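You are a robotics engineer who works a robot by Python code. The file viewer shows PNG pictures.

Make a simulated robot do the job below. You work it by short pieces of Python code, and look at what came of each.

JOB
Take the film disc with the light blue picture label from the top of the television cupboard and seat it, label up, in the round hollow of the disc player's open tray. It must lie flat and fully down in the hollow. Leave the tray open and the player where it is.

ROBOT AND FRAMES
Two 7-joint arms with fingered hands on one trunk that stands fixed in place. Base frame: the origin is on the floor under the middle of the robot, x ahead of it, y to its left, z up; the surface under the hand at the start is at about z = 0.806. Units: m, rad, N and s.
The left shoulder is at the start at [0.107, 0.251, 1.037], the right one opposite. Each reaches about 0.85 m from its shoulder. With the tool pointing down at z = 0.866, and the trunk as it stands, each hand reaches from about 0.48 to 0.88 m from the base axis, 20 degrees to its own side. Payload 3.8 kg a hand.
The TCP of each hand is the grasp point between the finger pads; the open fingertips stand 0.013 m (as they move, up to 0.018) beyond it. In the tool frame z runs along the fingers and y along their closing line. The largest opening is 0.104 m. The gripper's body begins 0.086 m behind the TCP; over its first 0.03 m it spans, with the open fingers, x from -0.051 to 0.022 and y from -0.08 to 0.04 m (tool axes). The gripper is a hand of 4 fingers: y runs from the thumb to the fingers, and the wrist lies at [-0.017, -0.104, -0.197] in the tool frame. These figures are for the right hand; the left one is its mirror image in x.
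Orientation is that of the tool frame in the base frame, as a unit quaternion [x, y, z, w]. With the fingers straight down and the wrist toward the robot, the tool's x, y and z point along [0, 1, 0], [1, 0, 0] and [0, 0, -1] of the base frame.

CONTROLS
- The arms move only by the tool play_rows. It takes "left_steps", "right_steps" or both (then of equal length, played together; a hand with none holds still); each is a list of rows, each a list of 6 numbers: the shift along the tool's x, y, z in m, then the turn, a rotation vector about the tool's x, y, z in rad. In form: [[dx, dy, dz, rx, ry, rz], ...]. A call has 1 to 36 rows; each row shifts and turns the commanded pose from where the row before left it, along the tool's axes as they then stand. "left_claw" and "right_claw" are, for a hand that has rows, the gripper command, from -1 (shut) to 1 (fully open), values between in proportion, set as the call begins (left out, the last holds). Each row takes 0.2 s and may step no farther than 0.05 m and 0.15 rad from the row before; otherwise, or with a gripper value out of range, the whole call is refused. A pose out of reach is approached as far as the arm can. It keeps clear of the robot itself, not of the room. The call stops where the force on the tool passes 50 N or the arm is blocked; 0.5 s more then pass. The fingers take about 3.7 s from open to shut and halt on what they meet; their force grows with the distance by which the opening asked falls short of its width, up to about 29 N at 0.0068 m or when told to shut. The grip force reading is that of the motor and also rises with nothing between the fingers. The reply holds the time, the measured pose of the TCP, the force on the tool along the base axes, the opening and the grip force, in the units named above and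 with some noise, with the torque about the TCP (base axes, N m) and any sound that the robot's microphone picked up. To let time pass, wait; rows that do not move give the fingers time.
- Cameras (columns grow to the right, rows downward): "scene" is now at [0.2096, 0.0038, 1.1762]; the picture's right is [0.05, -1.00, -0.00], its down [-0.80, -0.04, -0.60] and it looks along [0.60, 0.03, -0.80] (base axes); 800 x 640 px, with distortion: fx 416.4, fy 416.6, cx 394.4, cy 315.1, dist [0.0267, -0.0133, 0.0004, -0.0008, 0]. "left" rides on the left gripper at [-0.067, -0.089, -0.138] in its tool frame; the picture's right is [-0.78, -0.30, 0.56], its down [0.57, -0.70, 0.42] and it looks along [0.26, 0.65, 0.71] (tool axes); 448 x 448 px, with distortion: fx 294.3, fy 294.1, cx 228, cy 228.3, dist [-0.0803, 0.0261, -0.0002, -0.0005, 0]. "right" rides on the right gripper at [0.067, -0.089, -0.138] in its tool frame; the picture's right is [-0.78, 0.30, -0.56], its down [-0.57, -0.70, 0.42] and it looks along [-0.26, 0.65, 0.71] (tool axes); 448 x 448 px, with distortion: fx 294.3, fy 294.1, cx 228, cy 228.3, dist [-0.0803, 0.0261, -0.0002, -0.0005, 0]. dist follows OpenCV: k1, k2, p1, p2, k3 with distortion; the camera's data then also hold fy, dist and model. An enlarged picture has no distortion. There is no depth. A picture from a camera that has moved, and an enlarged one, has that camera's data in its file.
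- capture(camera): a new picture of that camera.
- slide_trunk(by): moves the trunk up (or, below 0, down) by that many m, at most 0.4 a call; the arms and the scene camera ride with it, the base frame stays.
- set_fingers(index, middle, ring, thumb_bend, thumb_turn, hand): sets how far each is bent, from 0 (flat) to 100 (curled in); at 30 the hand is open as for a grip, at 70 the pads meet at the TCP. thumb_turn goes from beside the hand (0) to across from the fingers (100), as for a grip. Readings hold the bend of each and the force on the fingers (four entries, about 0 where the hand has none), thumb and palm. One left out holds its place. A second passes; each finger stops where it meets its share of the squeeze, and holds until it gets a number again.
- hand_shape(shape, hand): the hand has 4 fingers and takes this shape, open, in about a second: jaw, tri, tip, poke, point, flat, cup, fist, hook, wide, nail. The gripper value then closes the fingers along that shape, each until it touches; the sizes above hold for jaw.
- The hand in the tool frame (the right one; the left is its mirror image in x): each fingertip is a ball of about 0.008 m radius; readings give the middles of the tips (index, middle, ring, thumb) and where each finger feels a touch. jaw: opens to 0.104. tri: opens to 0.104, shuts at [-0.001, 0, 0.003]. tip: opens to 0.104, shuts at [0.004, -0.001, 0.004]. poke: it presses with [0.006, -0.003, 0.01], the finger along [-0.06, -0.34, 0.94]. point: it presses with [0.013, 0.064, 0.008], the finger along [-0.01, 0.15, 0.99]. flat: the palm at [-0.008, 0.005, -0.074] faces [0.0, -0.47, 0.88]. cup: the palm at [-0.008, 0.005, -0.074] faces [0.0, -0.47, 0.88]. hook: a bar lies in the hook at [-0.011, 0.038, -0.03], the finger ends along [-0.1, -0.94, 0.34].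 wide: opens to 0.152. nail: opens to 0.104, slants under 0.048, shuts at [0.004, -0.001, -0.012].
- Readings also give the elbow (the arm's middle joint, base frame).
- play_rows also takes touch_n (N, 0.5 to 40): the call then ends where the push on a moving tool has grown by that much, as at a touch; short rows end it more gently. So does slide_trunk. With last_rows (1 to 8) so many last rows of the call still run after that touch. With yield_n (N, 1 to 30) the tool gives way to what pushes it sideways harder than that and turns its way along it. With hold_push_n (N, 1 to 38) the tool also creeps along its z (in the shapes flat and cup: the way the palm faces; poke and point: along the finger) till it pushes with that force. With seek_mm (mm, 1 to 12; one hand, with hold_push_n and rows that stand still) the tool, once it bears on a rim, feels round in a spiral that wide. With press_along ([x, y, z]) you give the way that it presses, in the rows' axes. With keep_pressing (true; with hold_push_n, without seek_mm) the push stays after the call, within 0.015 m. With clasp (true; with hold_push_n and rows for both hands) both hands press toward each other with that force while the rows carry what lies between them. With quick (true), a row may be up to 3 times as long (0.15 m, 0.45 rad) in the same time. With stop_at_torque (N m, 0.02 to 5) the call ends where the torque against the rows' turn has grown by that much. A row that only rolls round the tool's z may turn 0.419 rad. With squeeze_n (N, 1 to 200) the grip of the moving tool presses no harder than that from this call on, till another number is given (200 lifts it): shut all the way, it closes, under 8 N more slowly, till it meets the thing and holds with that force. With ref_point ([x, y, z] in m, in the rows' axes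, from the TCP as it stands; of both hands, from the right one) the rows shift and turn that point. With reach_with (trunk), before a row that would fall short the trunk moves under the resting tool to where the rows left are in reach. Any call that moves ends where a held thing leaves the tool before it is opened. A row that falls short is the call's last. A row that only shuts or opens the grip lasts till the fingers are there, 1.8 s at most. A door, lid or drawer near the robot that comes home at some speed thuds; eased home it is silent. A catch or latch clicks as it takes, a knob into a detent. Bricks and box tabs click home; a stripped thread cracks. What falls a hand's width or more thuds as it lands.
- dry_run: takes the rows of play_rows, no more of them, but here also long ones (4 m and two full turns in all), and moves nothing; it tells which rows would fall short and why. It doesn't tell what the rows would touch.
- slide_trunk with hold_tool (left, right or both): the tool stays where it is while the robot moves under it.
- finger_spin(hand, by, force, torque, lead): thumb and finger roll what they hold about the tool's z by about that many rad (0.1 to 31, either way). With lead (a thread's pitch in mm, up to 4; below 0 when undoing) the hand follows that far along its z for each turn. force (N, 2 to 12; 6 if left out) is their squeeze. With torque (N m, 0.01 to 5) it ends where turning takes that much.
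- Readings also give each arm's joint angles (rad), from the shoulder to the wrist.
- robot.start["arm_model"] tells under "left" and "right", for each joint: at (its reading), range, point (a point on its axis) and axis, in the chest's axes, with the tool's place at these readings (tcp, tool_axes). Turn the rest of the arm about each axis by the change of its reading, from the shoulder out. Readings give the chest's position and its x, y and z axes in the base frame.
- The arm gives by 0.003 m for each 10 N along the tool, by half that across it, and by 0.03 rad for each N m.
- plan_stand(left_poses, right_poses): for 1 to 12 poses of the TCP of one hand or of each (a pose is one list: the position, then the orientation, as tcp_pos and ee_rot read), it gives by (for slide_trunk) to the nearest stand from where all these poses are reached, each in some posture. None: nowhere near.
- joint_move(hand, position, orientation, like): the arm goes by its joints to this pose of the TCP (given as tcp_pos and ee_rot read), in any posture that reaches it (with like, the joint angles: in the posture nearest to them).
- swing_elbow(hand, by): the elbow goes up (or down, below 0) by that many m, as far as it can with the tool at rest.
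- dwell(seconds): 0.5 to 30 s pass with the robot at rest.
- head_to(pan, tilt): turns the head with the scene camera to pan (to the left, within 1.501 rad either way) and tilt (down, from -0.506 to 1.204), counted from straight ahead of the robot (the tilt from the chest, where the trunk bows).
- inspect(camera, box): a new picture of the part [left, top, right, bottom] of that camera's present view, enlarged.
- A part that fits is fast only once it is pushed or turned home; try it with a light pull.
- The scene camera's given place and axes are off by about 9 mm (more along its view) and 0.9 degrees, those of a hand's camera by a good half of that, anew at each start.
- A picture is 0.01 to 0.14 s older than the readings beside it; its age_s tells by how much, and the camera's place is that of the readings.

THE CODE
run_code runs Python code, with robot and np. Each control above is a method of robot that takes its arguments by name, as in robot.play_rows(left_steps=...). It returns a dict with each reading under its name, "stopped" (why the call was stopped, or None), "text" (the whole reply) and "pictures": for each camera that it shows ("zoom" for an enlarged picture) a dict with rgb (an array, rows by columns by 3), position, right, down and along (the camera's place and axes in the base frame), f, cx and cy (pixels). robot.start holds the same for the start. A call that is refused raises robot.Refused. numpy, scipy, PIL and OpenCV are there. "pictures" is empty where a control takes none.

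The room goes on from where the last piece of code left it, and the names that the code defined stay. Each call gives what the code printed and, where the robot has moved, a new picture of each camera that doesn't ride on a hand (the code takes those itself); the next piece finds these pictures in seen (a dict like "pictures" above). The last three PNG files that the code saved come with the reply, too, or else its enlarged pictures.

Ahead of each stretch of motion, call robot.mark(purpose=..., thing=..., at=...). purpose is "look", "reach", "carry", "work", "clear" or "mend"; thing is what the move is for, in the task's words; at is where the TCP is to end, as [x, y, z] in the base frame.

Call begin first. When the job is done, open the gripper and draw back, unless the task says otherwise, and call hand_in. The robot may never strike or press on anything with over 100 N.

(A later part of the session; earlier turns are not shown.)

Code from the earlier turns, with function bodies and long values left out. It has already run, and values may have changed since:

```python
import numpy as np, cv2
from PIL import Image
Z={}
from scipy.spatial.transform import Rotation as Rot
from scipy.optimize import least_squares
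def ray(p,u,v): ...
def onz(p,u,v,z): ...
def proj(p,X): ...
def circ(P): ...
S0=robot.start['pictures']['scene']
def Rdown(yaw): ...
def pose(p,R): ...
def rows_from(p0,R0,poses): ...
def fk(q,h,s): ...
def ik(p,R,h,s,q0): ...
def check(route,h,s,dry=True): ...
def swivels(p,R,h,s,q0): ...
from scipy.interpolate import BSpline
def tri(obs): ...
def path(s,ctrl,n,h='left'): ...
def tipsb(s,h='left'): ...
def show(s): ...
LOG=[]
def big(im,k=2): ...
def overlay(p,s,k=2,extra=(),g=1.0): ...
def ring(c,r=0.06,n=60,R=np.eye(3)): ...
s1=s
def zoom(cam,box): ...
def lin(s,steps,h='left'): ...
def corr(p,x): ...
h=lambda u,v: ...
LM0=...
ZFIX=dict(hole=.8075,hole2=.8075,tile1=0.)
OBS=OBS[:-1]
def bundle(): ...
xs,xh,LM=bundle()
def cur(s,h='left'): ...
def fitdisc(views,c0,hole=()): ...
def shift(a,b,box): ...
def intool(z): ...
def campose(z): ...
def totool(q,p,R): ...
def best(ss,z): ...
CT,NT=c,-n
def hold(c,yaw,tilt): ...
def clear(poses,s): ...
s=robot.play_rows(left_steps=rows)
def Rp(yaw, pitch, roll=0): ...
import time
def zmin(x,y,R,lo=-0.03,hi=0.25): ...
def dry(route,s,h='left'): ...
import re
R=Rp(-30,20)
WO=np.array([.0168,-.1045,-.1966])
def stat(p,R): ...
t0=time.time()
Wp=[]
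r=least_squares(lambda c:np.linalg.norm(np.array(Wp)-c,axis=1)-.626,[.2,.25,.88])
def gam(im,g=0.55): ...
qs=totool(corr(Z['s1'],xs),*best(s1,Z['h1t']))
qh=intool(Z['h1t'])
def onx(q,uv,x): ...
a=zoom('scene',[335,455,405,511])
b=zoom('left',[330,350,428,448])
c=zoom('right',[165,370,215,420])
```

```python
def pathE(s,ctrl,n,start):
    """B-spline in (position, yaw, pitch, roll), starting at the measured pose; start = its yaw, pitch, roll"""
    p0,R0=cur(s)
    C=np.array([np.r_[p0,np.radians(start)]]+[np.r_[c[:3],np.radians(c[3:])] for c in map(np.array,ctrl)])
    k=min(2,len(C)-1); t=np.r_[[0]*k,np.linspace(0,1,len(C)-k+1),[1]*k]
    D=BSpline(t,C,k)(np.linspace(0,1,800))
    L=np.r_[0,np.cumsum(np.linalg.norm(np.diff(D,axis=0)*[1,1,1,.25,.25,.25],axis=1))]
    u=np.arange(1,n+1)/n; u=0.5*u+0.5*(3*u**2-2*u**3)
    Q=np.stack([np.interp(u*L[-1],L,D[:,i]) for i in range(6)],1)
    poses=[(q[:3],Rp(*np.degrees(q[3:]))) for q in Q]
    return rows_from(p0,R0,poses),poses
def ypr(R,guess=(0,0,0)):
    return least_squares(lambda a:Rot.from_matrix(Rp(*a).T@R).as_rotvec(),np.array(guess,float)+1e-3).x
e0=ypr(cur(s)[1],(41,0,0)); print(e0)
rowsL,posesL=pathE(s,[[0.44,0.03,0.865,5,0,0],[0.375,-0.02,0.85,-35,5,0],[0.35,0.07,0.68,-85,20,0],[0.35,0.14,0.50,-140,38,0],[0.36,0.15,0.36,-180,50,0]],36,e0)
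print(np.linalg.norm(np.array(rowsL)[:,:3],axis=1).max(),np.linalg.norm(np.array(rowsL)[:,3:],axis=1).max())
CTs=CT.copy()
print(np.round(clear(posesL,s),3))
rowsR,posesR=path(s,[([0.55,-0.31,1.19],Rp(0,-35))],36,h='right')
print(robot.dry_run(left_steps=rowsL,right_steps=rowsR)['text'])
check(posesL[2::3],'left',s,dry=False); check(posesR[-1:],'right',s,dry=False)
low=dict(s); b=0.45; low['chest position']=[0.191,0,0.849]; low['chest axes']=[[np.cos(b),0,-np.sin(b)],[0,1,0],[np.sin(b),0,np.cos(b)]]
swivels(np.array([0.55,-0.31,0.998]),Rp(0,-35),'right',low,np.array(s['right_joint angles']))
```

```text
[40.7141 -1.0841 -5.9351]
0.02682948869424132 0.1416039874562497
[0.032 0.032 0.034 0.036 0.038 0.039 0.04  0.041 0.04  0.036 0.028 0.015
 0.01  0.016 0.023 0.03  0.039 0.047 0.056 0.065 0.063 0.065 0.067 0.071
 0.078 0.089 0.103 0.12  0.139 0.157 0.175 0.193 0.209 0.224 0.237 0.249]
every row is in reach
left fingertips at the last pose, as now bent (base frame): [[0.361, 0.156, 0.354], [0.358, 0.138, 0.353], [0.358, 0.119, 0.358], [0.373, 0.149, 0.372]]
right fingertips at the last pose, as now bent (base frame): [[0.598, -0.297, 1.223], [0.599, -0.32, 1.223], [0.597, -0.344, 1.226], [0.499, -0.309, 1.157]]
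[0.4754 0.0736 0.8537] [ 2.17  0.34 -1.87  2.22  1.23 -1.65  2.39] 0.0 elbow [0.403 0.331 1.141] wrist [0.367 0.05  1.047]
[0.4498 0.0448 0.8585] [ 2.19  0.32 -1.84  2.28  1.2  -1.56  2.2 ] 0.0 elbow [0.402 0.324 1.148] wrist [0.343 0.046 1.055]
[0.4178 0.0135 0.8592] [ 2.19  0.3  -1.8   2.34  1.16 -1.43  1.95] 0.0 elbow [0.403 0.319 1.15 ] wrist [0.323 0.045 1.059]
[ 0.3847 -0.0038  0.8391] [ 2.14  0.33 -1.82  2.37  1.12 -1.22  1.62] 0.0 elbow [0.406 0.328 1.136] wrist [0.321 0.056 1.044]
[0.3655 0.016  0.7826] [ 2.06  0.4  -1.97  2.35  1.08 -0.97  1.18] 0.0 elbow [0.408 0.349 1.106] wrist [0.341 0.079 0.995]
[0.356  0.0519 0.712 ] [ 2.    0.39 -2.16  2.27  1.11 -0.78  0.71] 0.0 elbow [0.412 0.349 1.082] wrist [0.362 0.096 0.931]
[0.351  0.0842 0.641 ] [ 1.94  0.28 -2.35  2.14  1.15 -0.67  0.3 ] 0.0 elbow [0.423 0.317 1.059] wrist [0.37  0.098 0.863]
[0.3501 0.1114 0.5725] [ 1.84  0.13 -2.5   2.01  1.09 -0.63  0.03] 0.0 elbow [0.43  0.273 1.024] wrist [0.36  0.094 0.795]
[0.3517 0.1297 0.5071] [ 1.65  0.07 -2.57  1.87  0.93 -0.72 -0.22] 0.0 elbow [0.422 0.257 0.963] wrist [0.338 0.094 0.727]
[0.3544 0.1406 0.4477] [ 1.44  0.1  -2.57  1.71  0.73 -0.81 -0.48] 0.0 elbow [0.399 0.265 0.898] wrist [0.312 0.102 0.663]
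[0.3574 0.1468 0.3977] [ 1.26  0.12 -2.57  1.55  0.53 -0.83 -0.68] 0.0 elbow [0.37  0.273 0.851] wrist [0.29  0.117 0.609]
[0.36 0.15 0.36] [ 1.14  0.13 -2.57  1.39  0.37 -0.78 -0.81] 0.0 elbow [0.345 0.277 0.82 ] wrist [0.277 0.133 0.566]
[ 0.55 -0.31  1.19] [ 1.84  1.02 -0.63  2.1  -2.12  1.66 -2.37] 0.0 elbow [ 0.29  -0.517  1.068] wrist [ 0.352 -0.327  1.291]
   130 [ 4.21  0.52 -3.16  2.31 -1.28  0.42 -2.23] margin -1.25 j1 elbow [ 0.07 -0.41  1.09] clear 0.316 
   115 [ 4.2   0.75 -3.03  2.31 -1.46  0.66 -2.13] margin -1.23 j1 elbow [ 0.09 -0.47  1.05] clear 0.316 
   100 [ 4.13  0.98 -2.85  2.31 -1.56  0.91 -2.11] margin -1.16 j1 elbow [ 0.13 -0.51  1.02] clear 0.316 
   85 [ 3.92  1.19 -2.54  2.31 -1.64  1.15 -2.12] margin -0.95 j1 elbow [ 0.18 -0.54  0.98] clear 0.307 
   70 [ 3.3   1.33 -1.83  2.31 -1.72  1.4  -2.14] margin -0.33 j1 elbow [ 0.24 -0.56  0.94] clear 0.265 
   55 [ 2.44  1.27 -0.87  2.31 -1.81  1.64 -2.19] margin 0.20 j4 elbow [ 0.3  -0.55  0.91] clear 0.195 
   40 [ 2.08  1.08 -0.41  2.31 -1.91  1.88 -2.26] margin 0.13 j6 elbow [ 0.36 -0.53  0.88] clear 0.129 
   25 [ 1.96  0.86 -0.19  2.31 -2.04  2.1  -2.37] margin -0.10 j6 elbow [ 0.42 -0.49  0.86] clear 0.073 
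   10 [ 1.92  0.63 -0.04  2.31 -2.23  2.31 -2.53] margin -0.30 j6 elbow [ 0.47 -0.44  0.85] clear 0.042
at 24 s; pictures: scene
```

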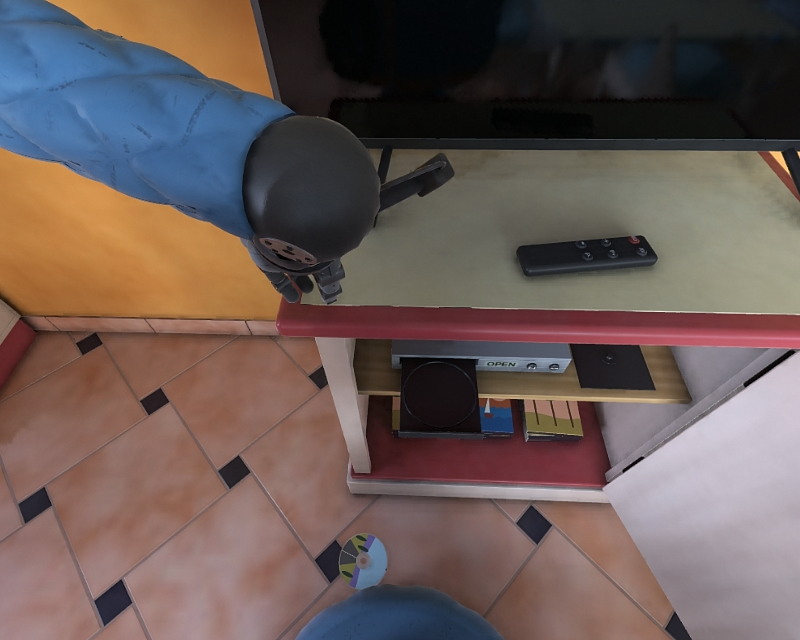

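```python
robot.mark(purpose='mend',thing='fallen film disc on the floor',at=[0.36,0.15,0.17])
s=robot.play_rows(left_steps=rowsL,right_steps=rowsR); LOG.append(s); print(s['text'])
Z['h9c']=robot.capture(camera='left')['pictures']['left']; s9=s
Image.fromarray(big(gam(Z['h9c']['rgb'],.7))).save('a.png')
```

```text
time: 32.6
left_tcp_pos: [0.3607, 0.1504, 0.3604]
left_ee_rot: [0.643, -0.641, 0.295, -0.298]
left_ft_force: [-0.5, 1.1, 0.4]
left_torque: [0.0, -0.02, -0.03]
left_finger_gap: 0.0
left_grip_force: 3.0
left_shape: wide
left_bend: [70.0, 71.0, 71.0, 70.0, 100.0]
left_finger forces: [0.1, 0.0, 0.0, 0.0, 0.0, 0.0]
left_fingertips: [[-0.0067, 0.0022, 0.0032], [0.0114, 0.0029, 0.0041], [0.0313, 0.0043, 0.0007], [0.0014, -0.0084, 0.0025]]
left_joint angles: [0.953, 0.326, -2.178, 1.401, 0.302, -0.885, -1.175]
left_elbow: [0.2997, 0.3277, 0.7908]
right_tcp_pos: [0.5482, -0.3093, 1.1925]
right_ee_rot: [0.675, 0.674, 0.213, 0.211]
right_ft_force: [-0.5, -0.1, 0.1]
right_torque: [0.0, -0.01, -0.03]
right_finger_gap: 0.1039
right_grip_force: 0.0
right_shape: jaw
right_bend: [30.0, 30.0, 30.0, 30.0, 98.0]
right_finger forces: [0.0, 0.0, 0.0, 0.0, 0.1, 0.0]
right_fingertips: [[0.0118, 0.0592, 0.003], [-0.0104, 0.0608, 0.0036], [-0.0352, 0.0594, -0.0001], [0.0004, -0.0604, 0.0016]]
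right_joint angles: [2.018, 1.101, -0.833, 2.103, -2.04, 1.569, -2.306]
right_elbow: [0.2612, -0.5275, 1.0919]
left joints allow a turn about the tool's z of: [1.047, -2.269]
right joints allow a turn about the tool's z of: [5.411, -0.524]
trunk travel left (down, up): [-0.192, 0.564]
chest position: [0.0915, 0.0003, 1.0411]
chest axes: [[0.9719, 0.0002, -0.2354], [0.0, 1.0, 0.0008], [0.2354, -0.0008, 0.9719]]
head pan, tilt: [0.051, 0.923]
at 33 s; pictures: scene, a.png
```

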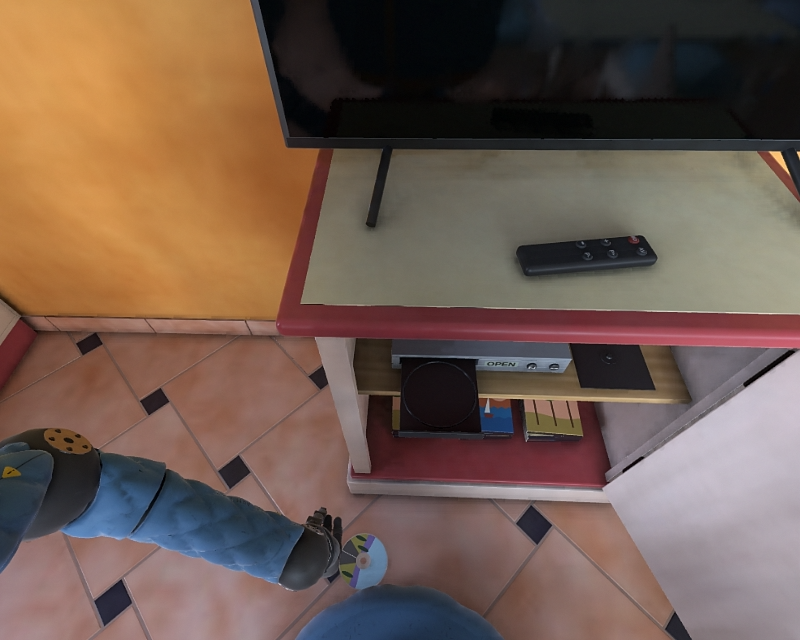

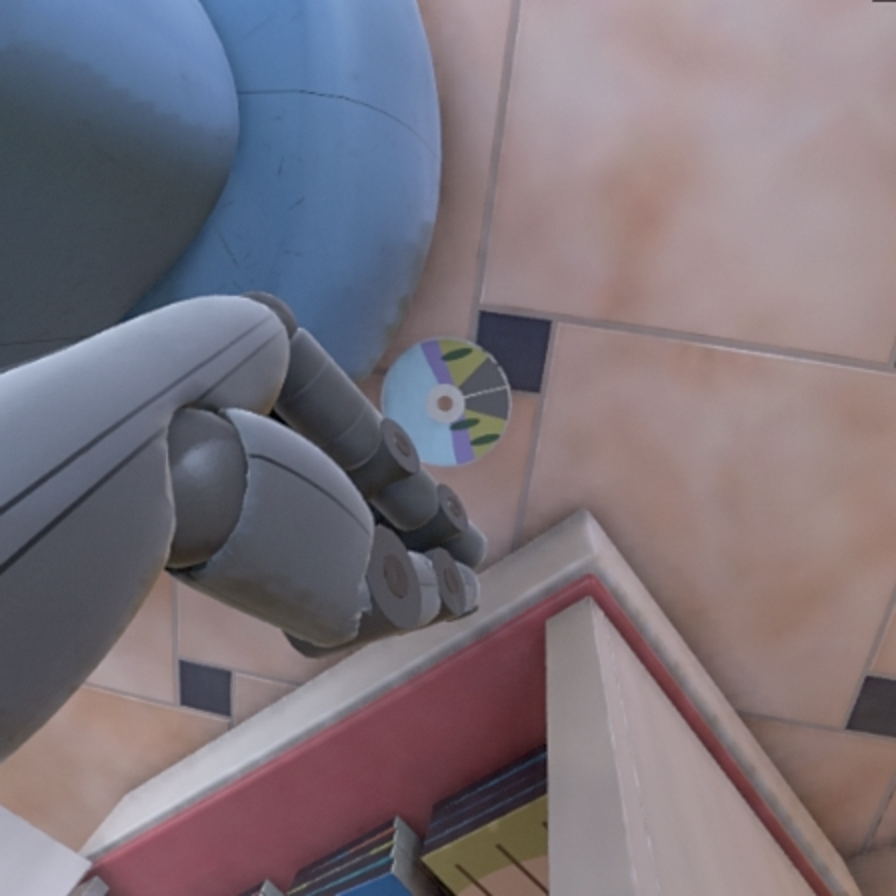

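```python
q=corr(Z['h9c'],xh)
print('disc',onz(q,*h(445,403),0.001),'plinth corner',onz(q,*h(586,508),0),onz(q,*h(128,793),0))
for z in (0,.05,.1): print(z,[np.round(onz(q,*h(*a),z)[:2],3).tolist() for a in [(418,0),(441,160),(420,290),(365,378)]],circ([onz(q,*h(*a),z) for a in [(418,0),(441,160),(420,290),(365,378)]])[:2])
Z['h9p']=zoom('left',[240,230,340,330])
s=robot.slide_trunk(by=-0.11); LOG.append(s)
for k in ('stopped','right_tcp_pos','right_elbow','right_joint angles','left_tcp_pos','left_elbow','chest position','chest axes'): print(k,s[k])
assert s['stopped'] is None and s['right_elbow'][2]>0.93 and s['right_tcp_pos'][0]<0.58
s=robot.slide_trunk(by=s['trunk travel left (down, up)'][0]); LOG.append(s); print(s['text']); s10=s
Z['h10c']=robot.capture(camera='left')['pictures']['left']
Image.fromarray(big(gam(Z['h10c']['rgb'],.7))).save('a.png'); Image.fromarray(big(gam(Z['h9p']['rgb'],.9))).save('b.png')
```

```text
disc [0.3408 0.0947 0.001 ] plinth corner [0.4964 0.14   0.    ] [ 0.4923 -0.5469  0.    ]
0 [[0.071, 0.278], [0.177, 0.218], [0.249, 0.138], [0.278, 0.049]] (array([-0.0119, -0.0073]), np.float64(0.2966194870256828))
0.05 [[0.094, 0.272], [0.191, 0.218], [0.255, 0.146], [0.282, 0.065]] (array([0.0196, 0.014 ]), np.float64(0.26817132053286347))
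0.1 [[0.118, 0.266], [0.204, 0.218], [0.262, 0.153], [0.286, 0.081]] (array([0.051 , 0.0354]), np.float64(0.23972315404004427))
stopped None
right_tcp_pos [0.5466, -0.3102, 1.083]
right_elbow [0.3147, -0.5262, 0.971]
right_joint angles [2.072, 1.096, -0.604, 2.211, -1.979, 1.735, -2.29]
left_tcp_pos [0.3605, 0.1478, 0.2516]
left_elbow [0.274, 0.3676, 0.6476]
chest position [0.1411, -0.0009, 0.931]
chest axes [[0.9302, 0.0002, -0.3671], [0.0001, 1.0, 0.0007], [0.3671, -0.0007, 0.9302]]
time: 38.1
left_tcp_pos: [0.3613, 0.149, 0.17]
left_ee_rot: [0.642, -0.64, 0.298, -0.299]
left_ft_force: [-0.5, -0.2, 0.0]
left_torque: [-0.02, 0.02, 0.0]
left_finger_gap: 0.0
left_grip_force: 2.9
left_shape: wide
left_bend: [70.0, 71.0, 71.0, 70.0, 100.0]
left_finger forces: [0.1, 0.1, 0.1, 0.0, 0.0, 0.0]
left_fingertips: [[-0.0067, 0.0022, 0.0032], [0.0114, 0.0029, 0.0041], [0.0313, 0.0043, 0.0007], [0.0014, -0.0084, 0.0025]]
left_joint angles: [0.675, 0.494, -1.585, 1.553, -0.061, -1.061, -1.524]
left_elbow: [0.2511, 0.3763, 0.5484]
right_tcp_pos: [0.5466, -0.3092, 1.0003]
right_ee_rot: [0.675, 0.674, 0.212, 0.212]
right_ft_force: [-0.1, -0.3, -0.2]
right_torque: [-0.02, -0.01, 0.01]
right_finger_gap: 0.1039
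right_grip_force: 0.0
right_shape: jaw
right_bend: [30.0, 30.0, 30.0, 30.0, 98.0]
right_finger forces: [0.1, 0.1, 0.0, 0.1, 0.0, 0.1]
right_fingertips: [[0.0118, 0.0592, 0.003], [-0.0104, 0.0608, 0.0036], [-0.0352, 0.0594, -0.0001], [0.0004, -0.0604, 0.0016]]
right_joint angles: [2.204, 1.101, -0.492, 2.285, -1.89, 1.843, -2.253]
right_elbow: [0.3499, -0.5324, 0.8891]
trunk travel left (down, up): [0.0, 0.756]
chest position: [0.1827, -0.0004, 0.8488]
chest axes: [[0.8787, 0.0003, -0.4774], [0.0, 1.0, 0.0007], [0.4774, -0.0006, 0.8787]]
head pan, tilt: [0.051, 0.923]
at 38 s; pictures: scene, a.png, b.png
```

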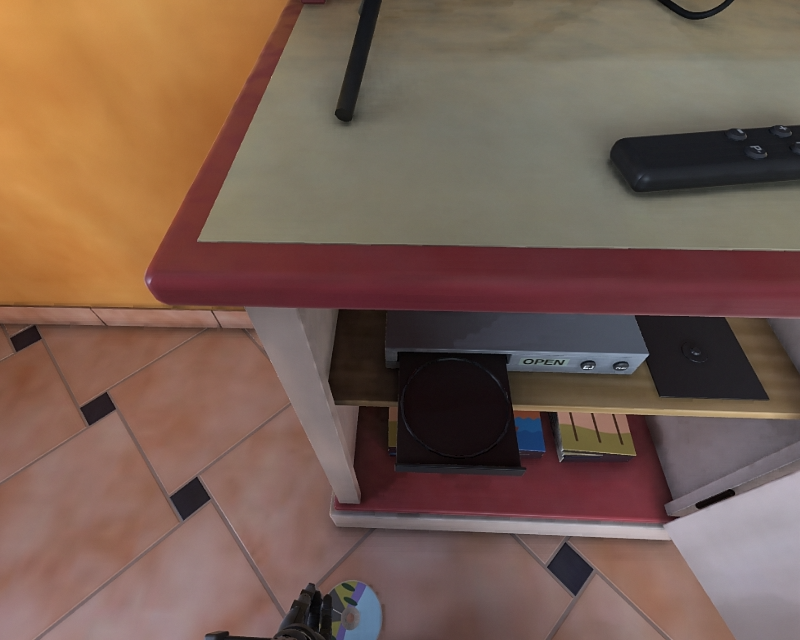

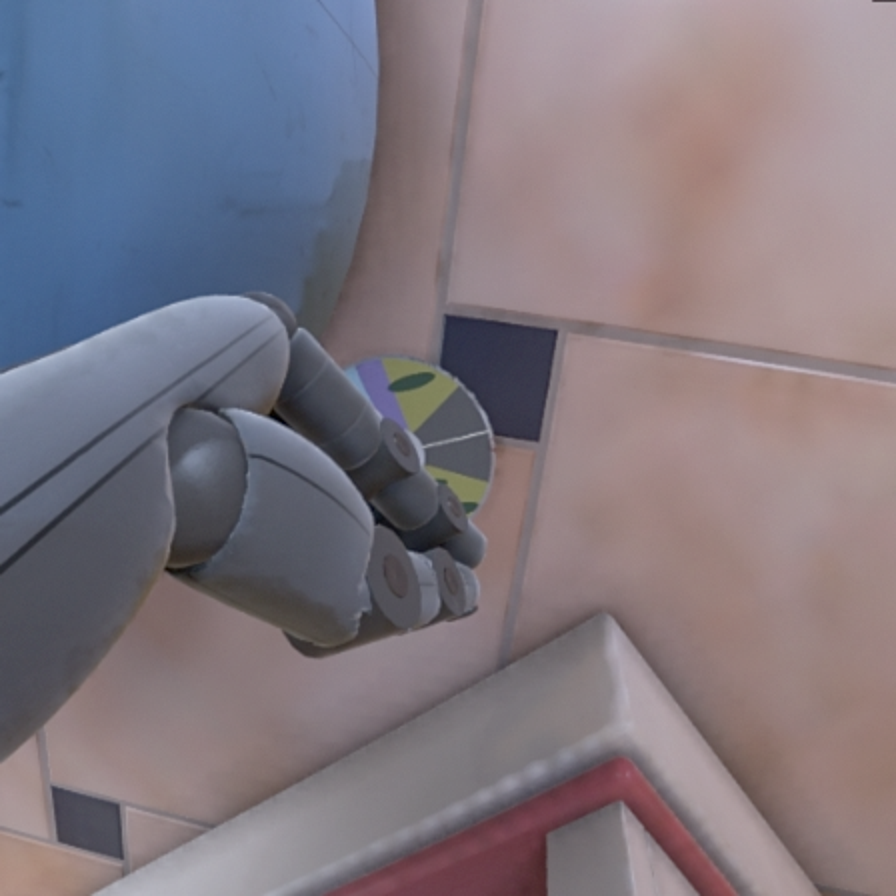

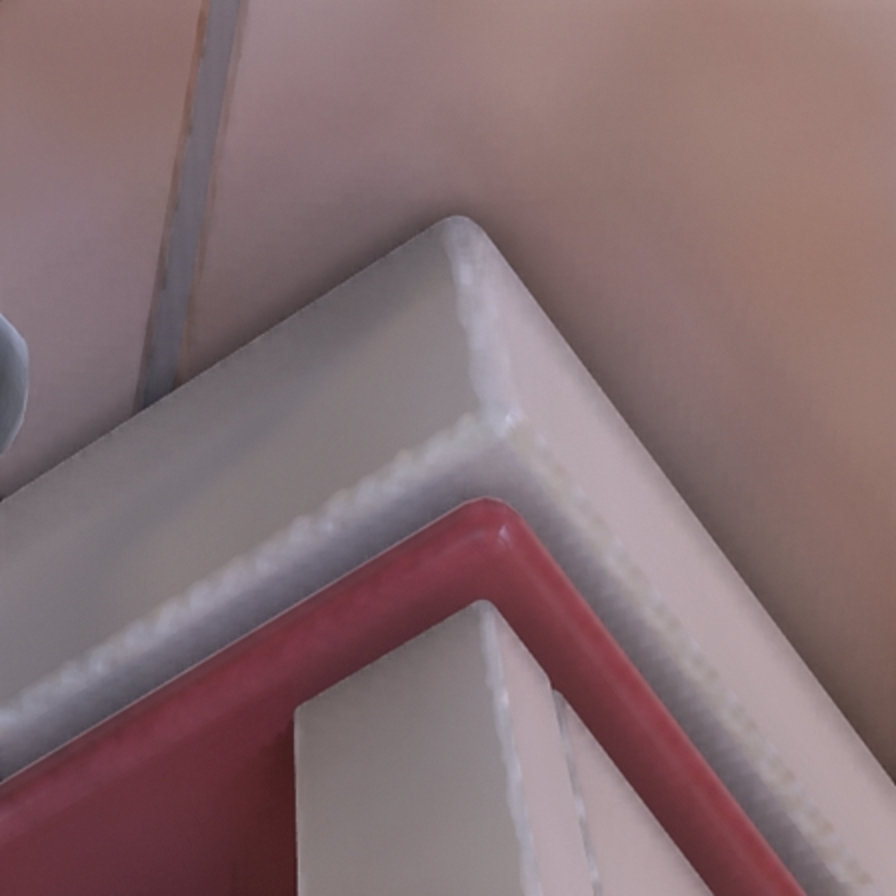

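```python
S10=seen['scene']; print(S10['position'],S10['along'])
Z['tray10']=zoom('scene',[370,340,540,480])
robot.mark(purpose='look',thing='fallen film disc on the floor',at=s['left_tcp_pos'])
s=robot.head_to(pan=0.051,tilt=1.2); LOG.append(s); s11=s; print(s['head pan, tilt'],s['left_tcp_pos'],s['chest position'])
Z['s11']=zoom('scene',[240,370,440,530]); Z['h11']=zoom('left',[140,140,400,420])
Image.fromarray(gam(Z['tray10']['rgb'],.6)).save('a.png'); Image.fromarray(gam(Z['s11']['rgb'],.8)).save('b.png'); Image.fromarray(big(gam(Z['h11']['rgb'],.9))).save('c.png')
```

```text
[0.3247 0.0034 0.9723] [ 0.5989  0.0306 -0.8003]
[0.051, 1.197] [0.3606, 0.1496, 0.1691] [0.183, -0.0004, 0.8486]
at 41 s; pictures: scene, a.png, b.png, c.png
```

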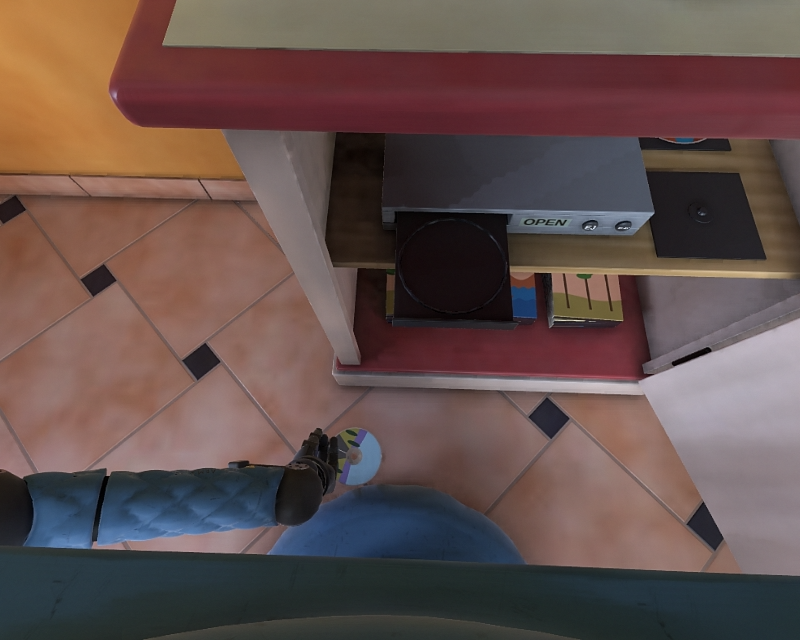

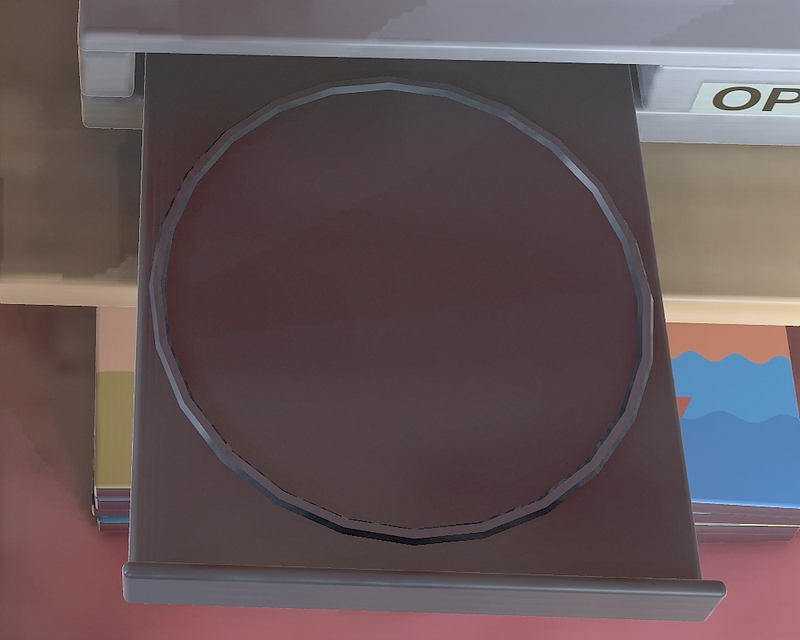

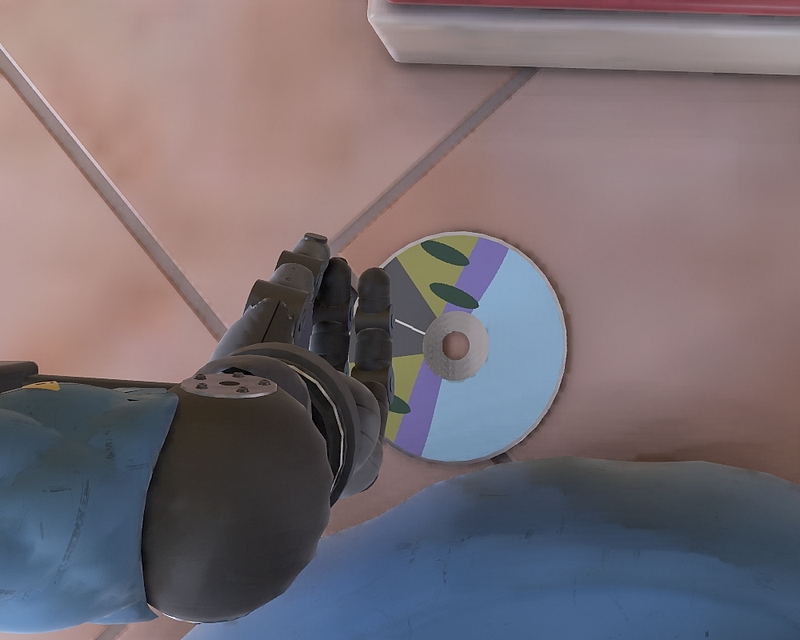

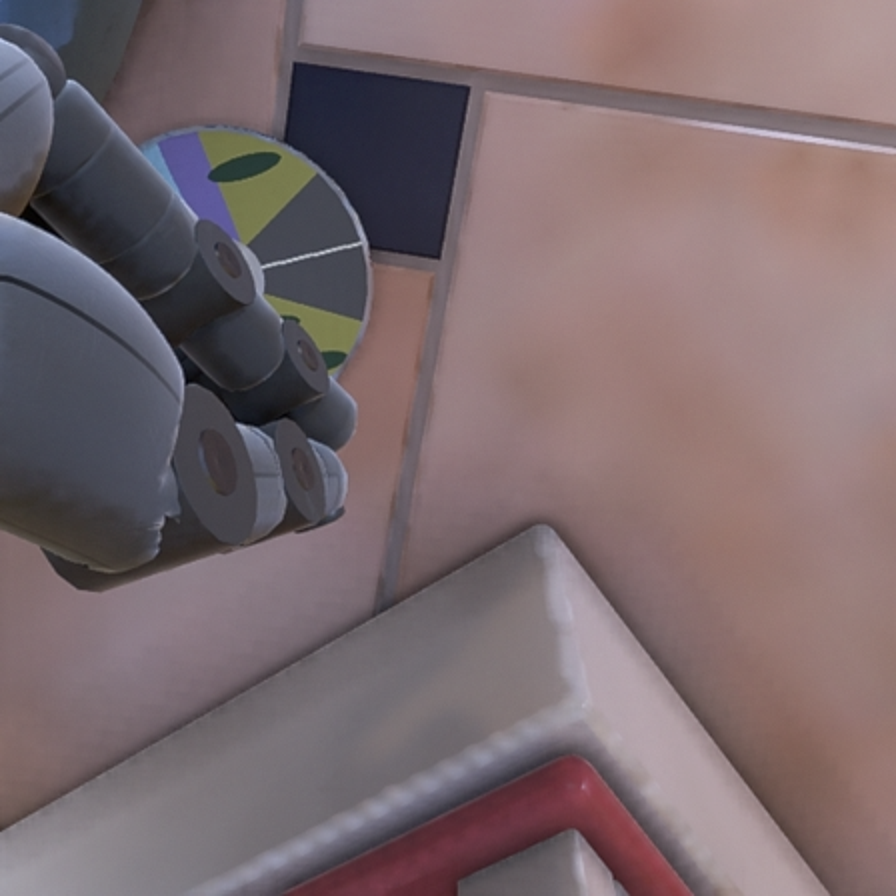

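```python
S11=seen['scene']; t11=tipsb(s11)
OBS+=[('s',Z['f1'],'fd',(389,313),.0015),('s',Z['s11'],'fd',(456,346),.0015),('h',Z['h9c'],'fd',h(445,403),.002),
('s',Z['pl_s'],'plB',(183,436),.002),('s',Z['s11'],'plB',(392,63),.002),('h',Z['h9p'],'plB',h(460,209),.0015),('h',Z['h11'],'plB',h(545,519),.0012),
('s',Z['pl_s'],'plT',(138,312),.002),('s',Z['s11'],'plT',(369,21),.002),('h',Z['h9p'],'plT',h(499,412),.0015),('h',Z['h11'],'plT',h(574,703),.0012),
('s',Z['pl_s'],'redT',(181,243),.002),('h',Z['h9p'],'redT',h(499,535),.002),('h',Z['h11'],'redT',h(583,792),.002),
('s',Z['pl_s'],'stile',(225,202),.002),('h',Z['h9p'],'stile',h(486,597),.0015),('h',Z['h11'],'stile',h(577,826),.0012),
('s',Z['f1'],'tA',(91,309),.0015),('h',Z['h9c'],'tA',h(551,320),.002),('h',Z['h11'],'tA',h(469,86),.0012),
('s',Z['tray10'],'trayFL',(124,564),.001),('s',Z['tray10'],'trayFR',(726,583),.001),
('s',Z['tray10'],'rN',(415,541),.0007),('s',Z['ta'],'rN',(408,530),.0007),('h',Z['h1t'],'rN',h(858,366),.0015),
('s',Z['tray10'],'rF',(387,78),.0007),('s',Z['ta'],'rF',(388,100),.0007),
('s',Z['tray10'],'rL',(150,290),.001),('s',Z['ta'],'rL',(159,302),.001),
('s',Z['tray10'],'rR',(653,316),.001),('s',Z['ta'],'rR',(635,323),.001),
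('s',Z['corner'],'inl',(352,190),.001),('s',S10,'inl',(198,240),.001),('s',S11,'inl',(163,45),.001),
('s',Z['s11'],t11[2],(373,283),.0015),('s',Z['s11'],t11[1],(335,274),.0015)]
LM0.update(fd=[.34,.1,.001],plB=[.49,.14,0],plT=[.49,.14,.07],redT=[.5,.13,.09],stile=[.51,.12,.09],tA=[.33,.21,0],rN=[.48,-.055,.5],rF=[.61,-.055,.5],rL=[.54,.01,.5],rR=[.54,-.12,.5],inl=[.498,.125,.806])
ZFIX.update(fd=.0012,plB=0,tA=0,inl=.8063)
xs,xh,LM=bundle()
print('ring',(LM['rN']+LM['rF']+LM['rL']+LM['rR'])/4,np.linalg.norm(LM['rN']-LM['rF']),np.linalg.norm(LM['rL']-LM['rR']))
for nm,q,pts in [('h9',corr(Z['h9c'],xh),[h(441,160),h(420,290),h(365,378)]),('h10',corr(Z['h10c'],xh),[h(379,80),h(368,200),h(335,335)]),('s11',corr(Z['s11'],xs),[(325,537),(450,482),(600,460)]),('s0',corr(S0,xs),[(300,640),(395,586)])]:
    print(nm,[[round(float(np.linalg.norm(onz(q,*a,z)[:2])),3) for a in pts] for z in (0,.03,.06,.1,.15,.25)])
SH=fk(s['left_joint angles'],'left',s)[2][1]; print(SH)
```

```text
scene [ 0.0007  0.0001  0.0006 -0.0009 -0.0009  0.0144] hand [ 0.0017  0.0038 -0.0032  0.0018  0.0017 -0.013 ] max res 2.608465115320298 rms 0.5165119402918644
{'hole': array([0.5295, 0.0245, 0.8075]), 'hole2': array([0.4922, 0.1253, 0.8075]), 'tv': array([0.7302, 0.1713, 0.8569]), 'trayFL': array([0.4629, 0.0122, 0.5275]), 'trayFR': array([ 0.4626, -0.1238,  0.5301]), 'tile1': array([0.3371, 0.168 , 0.    ]), 'fd': array([0.3399, 0.096 , 0.0012]), 'plB': array([0.4932, 0.1421, 0.    ]), 'plT': array([0.492 , 0.1405, 0.1044]), 'redT': array([0.5031, 0.1315, 0.1217]), 'stile': array([0.5125, 0.1232, 0.1206]), 'tA': array([ 0.3367,  0.2146, -0.    ]), 'rN': array([ 0.4743, -0.0565,  0.517 ]), 'rF': array([ 0.6061, -0.0559,  0.5087]), 'rL': array([0.533 , 0.0082, 0.5231]), 'rR': array([ 0.5345, -0.1197,  0.5152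]), 'inl': array([0.4986, 0.1241, 0.8063])}
ring [ 0.537 -0.056  0.516] 0.13205222790583607 0.12823466521965465
h9 [[0.28, 0.284, 0.282], [0.285, 0.29, 0.286], [0.29, 0.295, 0.29], [0.298, 0.303, 0.297], [0.307, 0.312, 0.305], [0.326, 0.331, 0.323]]
h10 [[0.277, 0.278, 0.284], [0.286, 0.287, 0.293], [0.294, 0.297, 0.301], [0.306, 0.309, 0.313], [0.322, 0.325, 0.327], [0.354, 0.357, 0.357]]
s11 [[0.29, 0.288, 0.286], [0.289, 0.288, 0.287], [0.288, 0.288, 0.288], [0.287, 0.289, 0.288], [0.286, 0.289, 0.289], [0.285, 0.289, 0.291]]
s0 [[0.289, 0.292], [0.285, 0.29], [0.282, 0.288], [0.277, 0.285], [0.271, 0.282], [0.259, 0.275]]
[0.1965 0.2504 0.8415]
at 41 s; pictures: none, as the robot has not moved
```

```python
def Rw(yaw,pitch,roll=0):
    """palm toward heading yaw (deg from +x); roll>0 leans the wrist to the left"""
    return Rot.from_euler('xz',[-roll,yaw],degrees=True).as_matrix()@Rp(180,pitch)
def at(X,R,t): return np.array(X,float)-R@np.array(t),R
WO2=WO-np.array([-.002,.003,.002])
def dist(p,R): return round(float(np.linalg.norm(p+R@WO2-SH)),4)
for X,ty,yaw,ph,ro in [([.355,.11,.008],.037,-15,42,3),([.448,.135,.008],.037,-15,50,3),([.448,.135,.008],.05,-15,52,3),([.33,.11,.008],.037,-25,40,0),([.422,.135,.008],.037,-15,50,3),
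   ([.37,.138,.007],.037,-12,50,0),([.37,.138,.007],.037,-12,55,0),([.37,.138,.007],.037,-12,58,0),([.37,.138,.007],.037,-12,62,0),([.37,.138,.007],.025,-12,50,0),([.368,.125,.007],.037,0,55,0)]:
    P=at(X,Rw(yaw,ph,ro),[.011,ty,.004]); print(X,ty,yaw,ph,ro,dist(*P),dry([(P[0]+[0,0,.04],P[1]),P],s)[:150])
```

```text
[0.355, 0.11, 0.008] 0.037 -15 42 3 0.6145 every row is in reach
[0.448, 0.135, 0.008] 0.037 -15 50 3 0.6302 left hand would fall short: row 2 (row 2: the arm is stretched; short by 0.009 m and 0.0 rad; no clear posture reaches the last pose from here; with r
[0.448, 0.135, 0.008] 0.05 -15 52 3 0.6226 every row is in reach
[0.33, 0.11, 0.008] 0.037 -25 40 0 0.6122 left hand would fall short: row 1, 2 (row 1: the arm would meet the robot's body; short by 0.099 m and 0.454 rad; no clear posture reaches the last po
[0.422, 0.135, 0.008] 0.037 -15 50 3 0.6227 every row is in reach
[0.37, 0.138, 0.007] 0.037 -12 50 0 0.6133 every row is in reach
[0.37, 0.138, 0.007] 0.037 -12 55 0 0.6154 every row is in reach
[0.37, 0.138, 0.007] 0.037 -12 58 0 0.6179 left hand would fall short: row 2 (row 2: the arm would meet the robot's body; short by 0.019 m and 0.0 rad; no clear posture reaches the last pose fr
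[0.37, 0.138, 0.007] 0.037 -12 62 0 0.6227 left hand would fall short: row 2 (row 2: the arm would meet the robot's body; short by 0.04 m and 0.0 rad; no clear posture reaches the last pose fro
[0.37, 0.138, 0.007] 0.025 -12 50 0 0.6206 every row is in reach
[0.368, 0.125, 0.007] 0.037 0 55 0 0.6209 left hand would fall short: row 2 (row 2: the arm would meet the robot's body; short by 0.022 m and 0.0 rad; no clear posture reaches the last pose fr
at 43 s; pictures: scene
```

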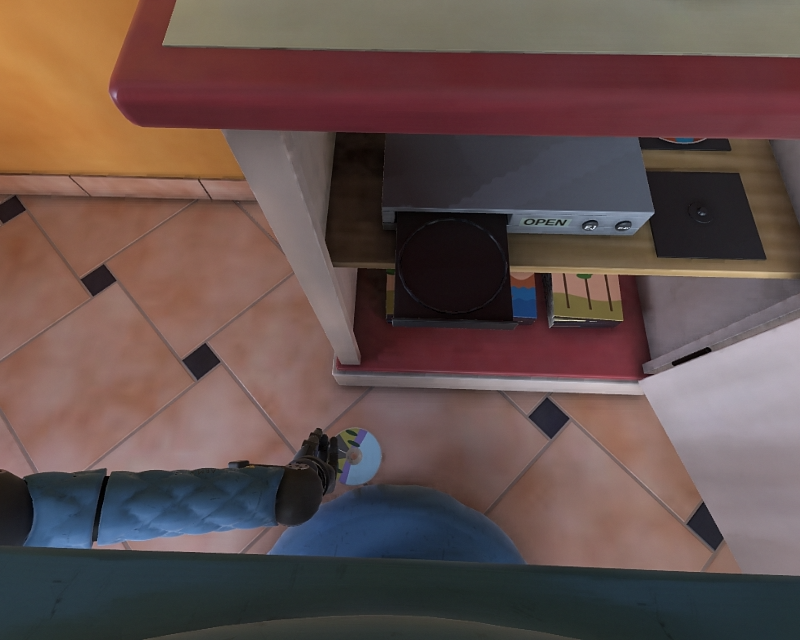

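```python
robot.mark(purpose='mend',thing='fallen film disc: slide it to the plinth',at=[0.376,0.135,0.04])
s=robot.set_fingers(index=53,middle=44,ring=53,thumb_bend=55,hand='left'); LOG.append(s); print(s['left_bend'],s['left_fingertips'])
TM=np.array(s['left_fingertips'][1])
RS=Rw(-15,47,0)
P1=at([.352,.134,.026],RS,TM)
rows,poses=path(s,[(P1[0]+[0.005,0,.05],RS),P1],10)
print(dry([poses[4],P1,at([.352,.134,.005],RS,TM),at([.425,.165,.006],RS,TM)],s))
print(dist(*at([.425,.165,.008],RS,TM)))
```

```text
[70.0, 69.0, 68.0, 60.0, 100.0] [[-0.0072, 0.0027, 0.003], [0.0112, 0.009, 0.0045], [0.0301, 0.0097, 0.0014], [0.0024, -0.0239, 0.0033]]
left hand would fall short: row 1, 2, 3, 4 (row 1: the arm would meet the robot's body; short by 0.057 m and 0.157 rad; no clear posture reaches the last pose from here; with reach_with the robot looks for a place from which the rows are in reach)
0.6349
at 45 s; pictures: scene
```

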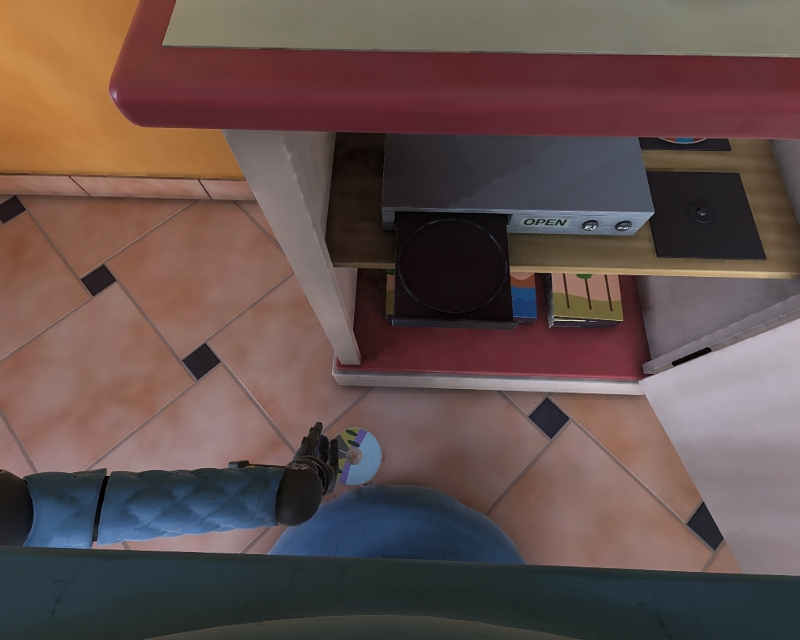

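```python
TM=np.array([.011,.042,.004])
for X,yaw,ph in [([.352,.134],-15,47),([.36,.134],-15,42),([.36,.134],-25,44),([.37,.13],-20,45)]:
    RS=Rw(yaw,ph,0); P1=at(X+[.026],RS,TM)
    rows,poses=path(s,[(P1[0]+[0.015,0.005,.06],RS),P1],10)
    print(X,yaw,ph,dry(poses+[at(X+[.005],RS,TM),at([X[0]+.06,X[1]+.03,.007],Rw(yaw,50),TM)],s)[:140],dist(*at([X[0]+.06,X[1]+.03,.008],Rw(yaw,50),TM)))
Image.fromarray(big(gam(robot.capture(camera='left')['pictures']['left']['rgb'],.8))).save('a.png')
```

```text
[0.352, 0.134] -15 47 every row is in reach 0.6143
[0.36, 0.134] -15 42 every row is in reach 0.6164
[0.36, 0.134] -25 44 every row is in reach 0.6157
[0.37, 0.13] -20 45 every row is in reach 0.6192
at 45 s; pictures: scene, a.png
```

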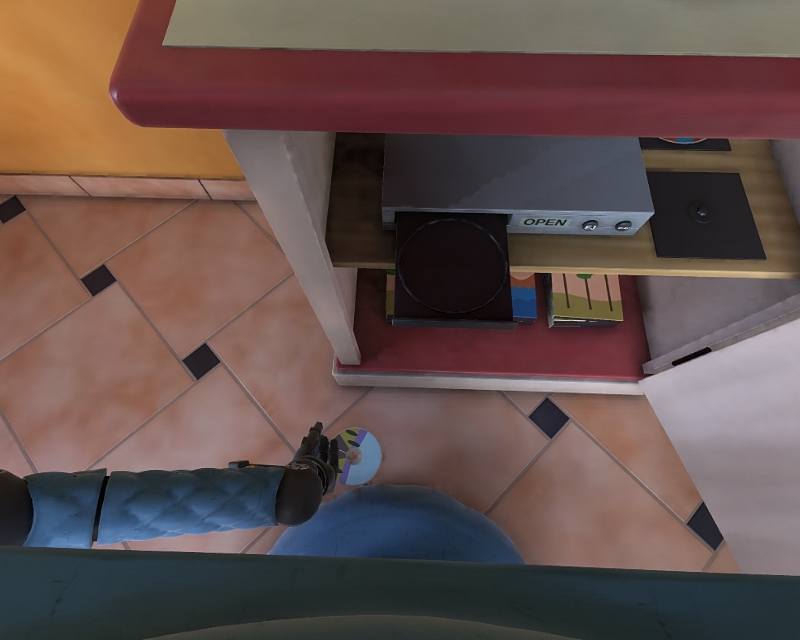

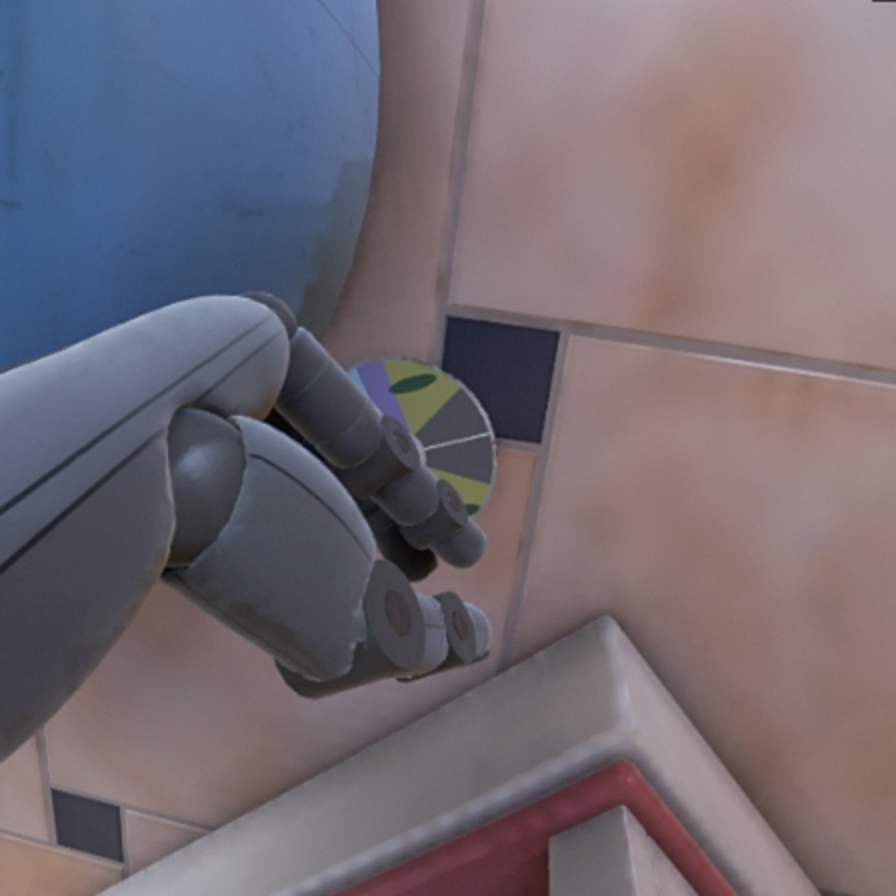

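```python
print(s['text'][-600:])
s=robot.set_fingers(index=53,middle=44,ring=53,hand='left'); LOG.append(s); show(s)
Image.fromarray(big(gam(robot.capture(camera='left')['pictures']['left']['rgb'],.8))).save('a.png')
```

```text
]
right_finger_gap: 0.1039
right_grip_force: 0.0
right_shape: jaw
right_bend: [30.0, 30.0, 30.0, 30.0, 98.0]
right_finger forces: [0.0, 0.1, 0.0, 0.1, 0.0, 0.0]
right_fingertips: [[0.0118, 0.0592, 0.003], [-0.0104, 0.0608, 0.0036], [-0.0352, 0.0594, -0.0001], [0.0004, -0.0604, 0.0016]]
right_joint angles: [2.201, 1.103, -0.494, 2.286, -1.892, 1.841, -2.253]
right_elbow: [0.3476, -0.5297, 0.8863]
trunk travel left (down, up): [0.0, 0.756]
chest position: [0.183, -0.0004, 0.8486]
chest axes: [[0.8784, 0.0003, -0.4778], [0.0, 1.0, 0.0007], [0.4778, -0.0006, 0.8784]]
head pan, tilt: [0.051, 1.197]
time: 46.0
left_tcp_pos: [0.3606, 0.1496, 0.1691]
left_ee_rot: [0.642, -0.641, 0.298, -0.298]
left_ft_force: [-0.1, -0.5, 0.1]
left_mean force: [-0.01, -0.15, 0.02]
left_torque: [-0.01, 0.03, 0.0]
left_finger_gap: 0.0194
left_grip_force: 0.0
left_shape: fingers
left_bend: [70.0, 64.0, 64.0, 56.0, 100.0]
left_finger forces: [0.0, 0.1, 0.0, 0.0, 0.0, 0.1]
left_fingertips: [[-0.0072, 0.0027, 0.003], [0.011, 0.015, 0.0041], [0.0309, 0.0163, 0.0007], [0.0036, -0.0289, 0.0037]]
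left_joint angles: [0.675, 0.492, -1.587, 1.55, -0.061, -1.059, -1.524]
left_elbow: [0.2485, 0.3729, 0.5489]
trunk travel left (down, up): [0.0, 0.756]
chest position: [0.183, -0.0004, 0.8486]
chest axes: [[0.8784, 0.0003, -0.4778], [0.0, 1.0, 0.0007], [0.4778, -0.0006, 0.8784]]
head pan, tilt: [0.051, 1.197]
stopped None
tips [[0.3611 0.1568 0.1651]
 [0.3541 0.1386 0.155 ]
 [0.3507 0.1187 0.1562]
 [0.3821 0.146  0.1888]]
at 46 s; pictures: scene, a.png
```

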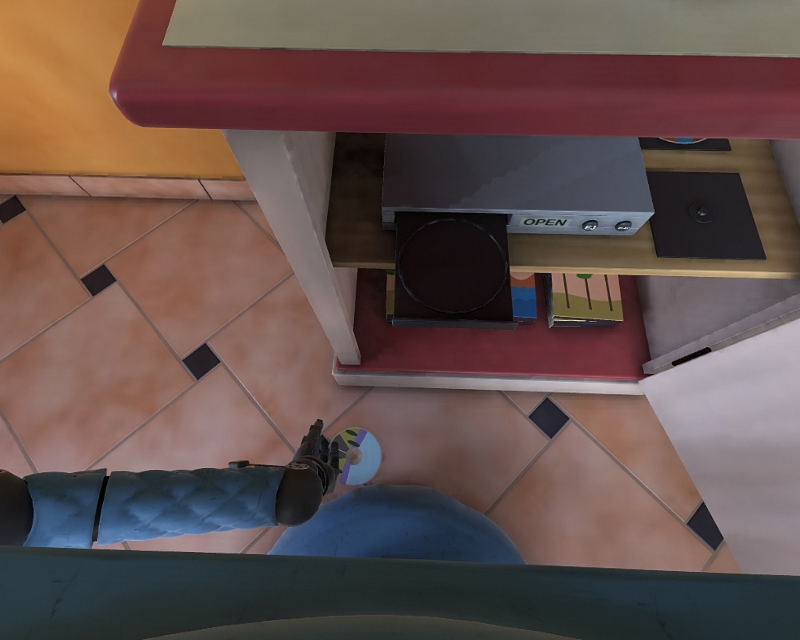

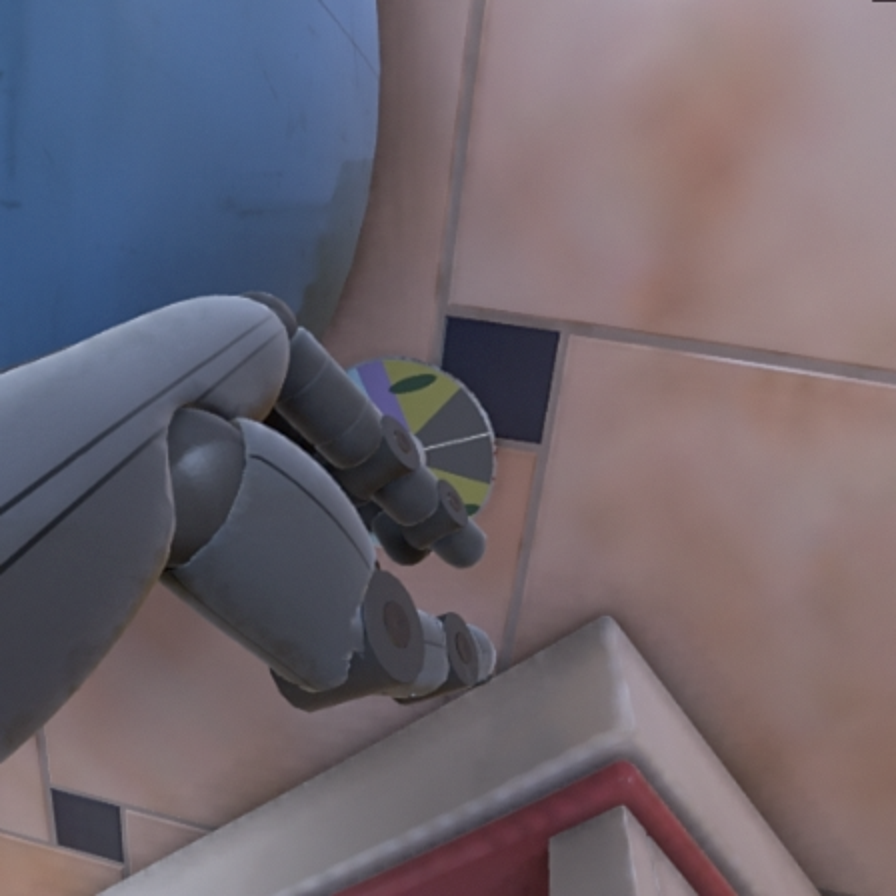

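```python
RS=Rw(-15,46,0); P1=at([.356,.132,.026],RS,TM)
rows,poses=path(s,[(P1[0]+[0.015,0.005,.06],RS),P1],12)
assert 'every' in robot.dry_run(left_steps=rows)['text']
s=robot.play_rows(left_steps=rows,squeeze_n=10); LOG.append(s); show(s); s12=s
def pics(s,hb=[120,150,340,370],sb=[290,360,430,500],ex=(),g=.7):
    a=zoom('left',hb); b=zoom('scene',sb)
    Image.fromarray(overlay(corr(a,xh),s,g=g,extra=ex)).save('a.png'); Image.fromarray(overlay(corr(b,xs),s,k=1,g=g,extra=ex)).save('b.png'); return a,b
Z['h12'],Z['s12']=pics(s,ex=[ring(LM['fd'])])
```

```text
time: 48.9
left_tcp_pos: [0.3843, 0.134, 0.0575]
left_ee_rot: [-0.561, 0.729, -0.31, 0.24]
left_ft_force: [1.6, 0.4, 0.7]
left_torque: [0.0, 0.02, 0.0]
left_finger_gap: 0.0329
left_grip_force: 0.0
left_shape: fingers
left_bend: [59.0, 44.0, 53.0, 54.0, 100.0]
left_finger forces: [0.0, 0.0, 0.1, 0.0, 0.1, 0.1]
left_fingertips: [[-0.0081, 0.0189, 0.0063], [0.0105, 0.042, 0.0041], [0.0323, 0.0306, 0.0004], [0.0042, -0.0275, 0.0029]]
left_joint angles: [0.737, 0.194, -1.681, 0.815, 0.101, -0.578, -1.801]
left_elbow: [0.2703, 0.2839, 0.5252]
left joints allow a turn about the tool's z of: [0.349, -1.222]
trunk travel left (down, up): [0.0, 0.756]
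chest position: [0.1831, -0.0005, 0.8486]
chest axes: [[0.8784, 0.0004, -0.4779], [0.0, 1.0, 0.0009], [0.4779, -0.0008, 0.8784]]
head pan, tilt: [0.051, 1.197]
stopped None
tips [[0.3781 0.144  0.0395]
 [0.3564 0.1306 0.0243]
 [0.3559 0.1082 0.0351]
 [0.4037 0.1245 0.0753]]
at 49 s; pictures: scene, a.png, b.png
```

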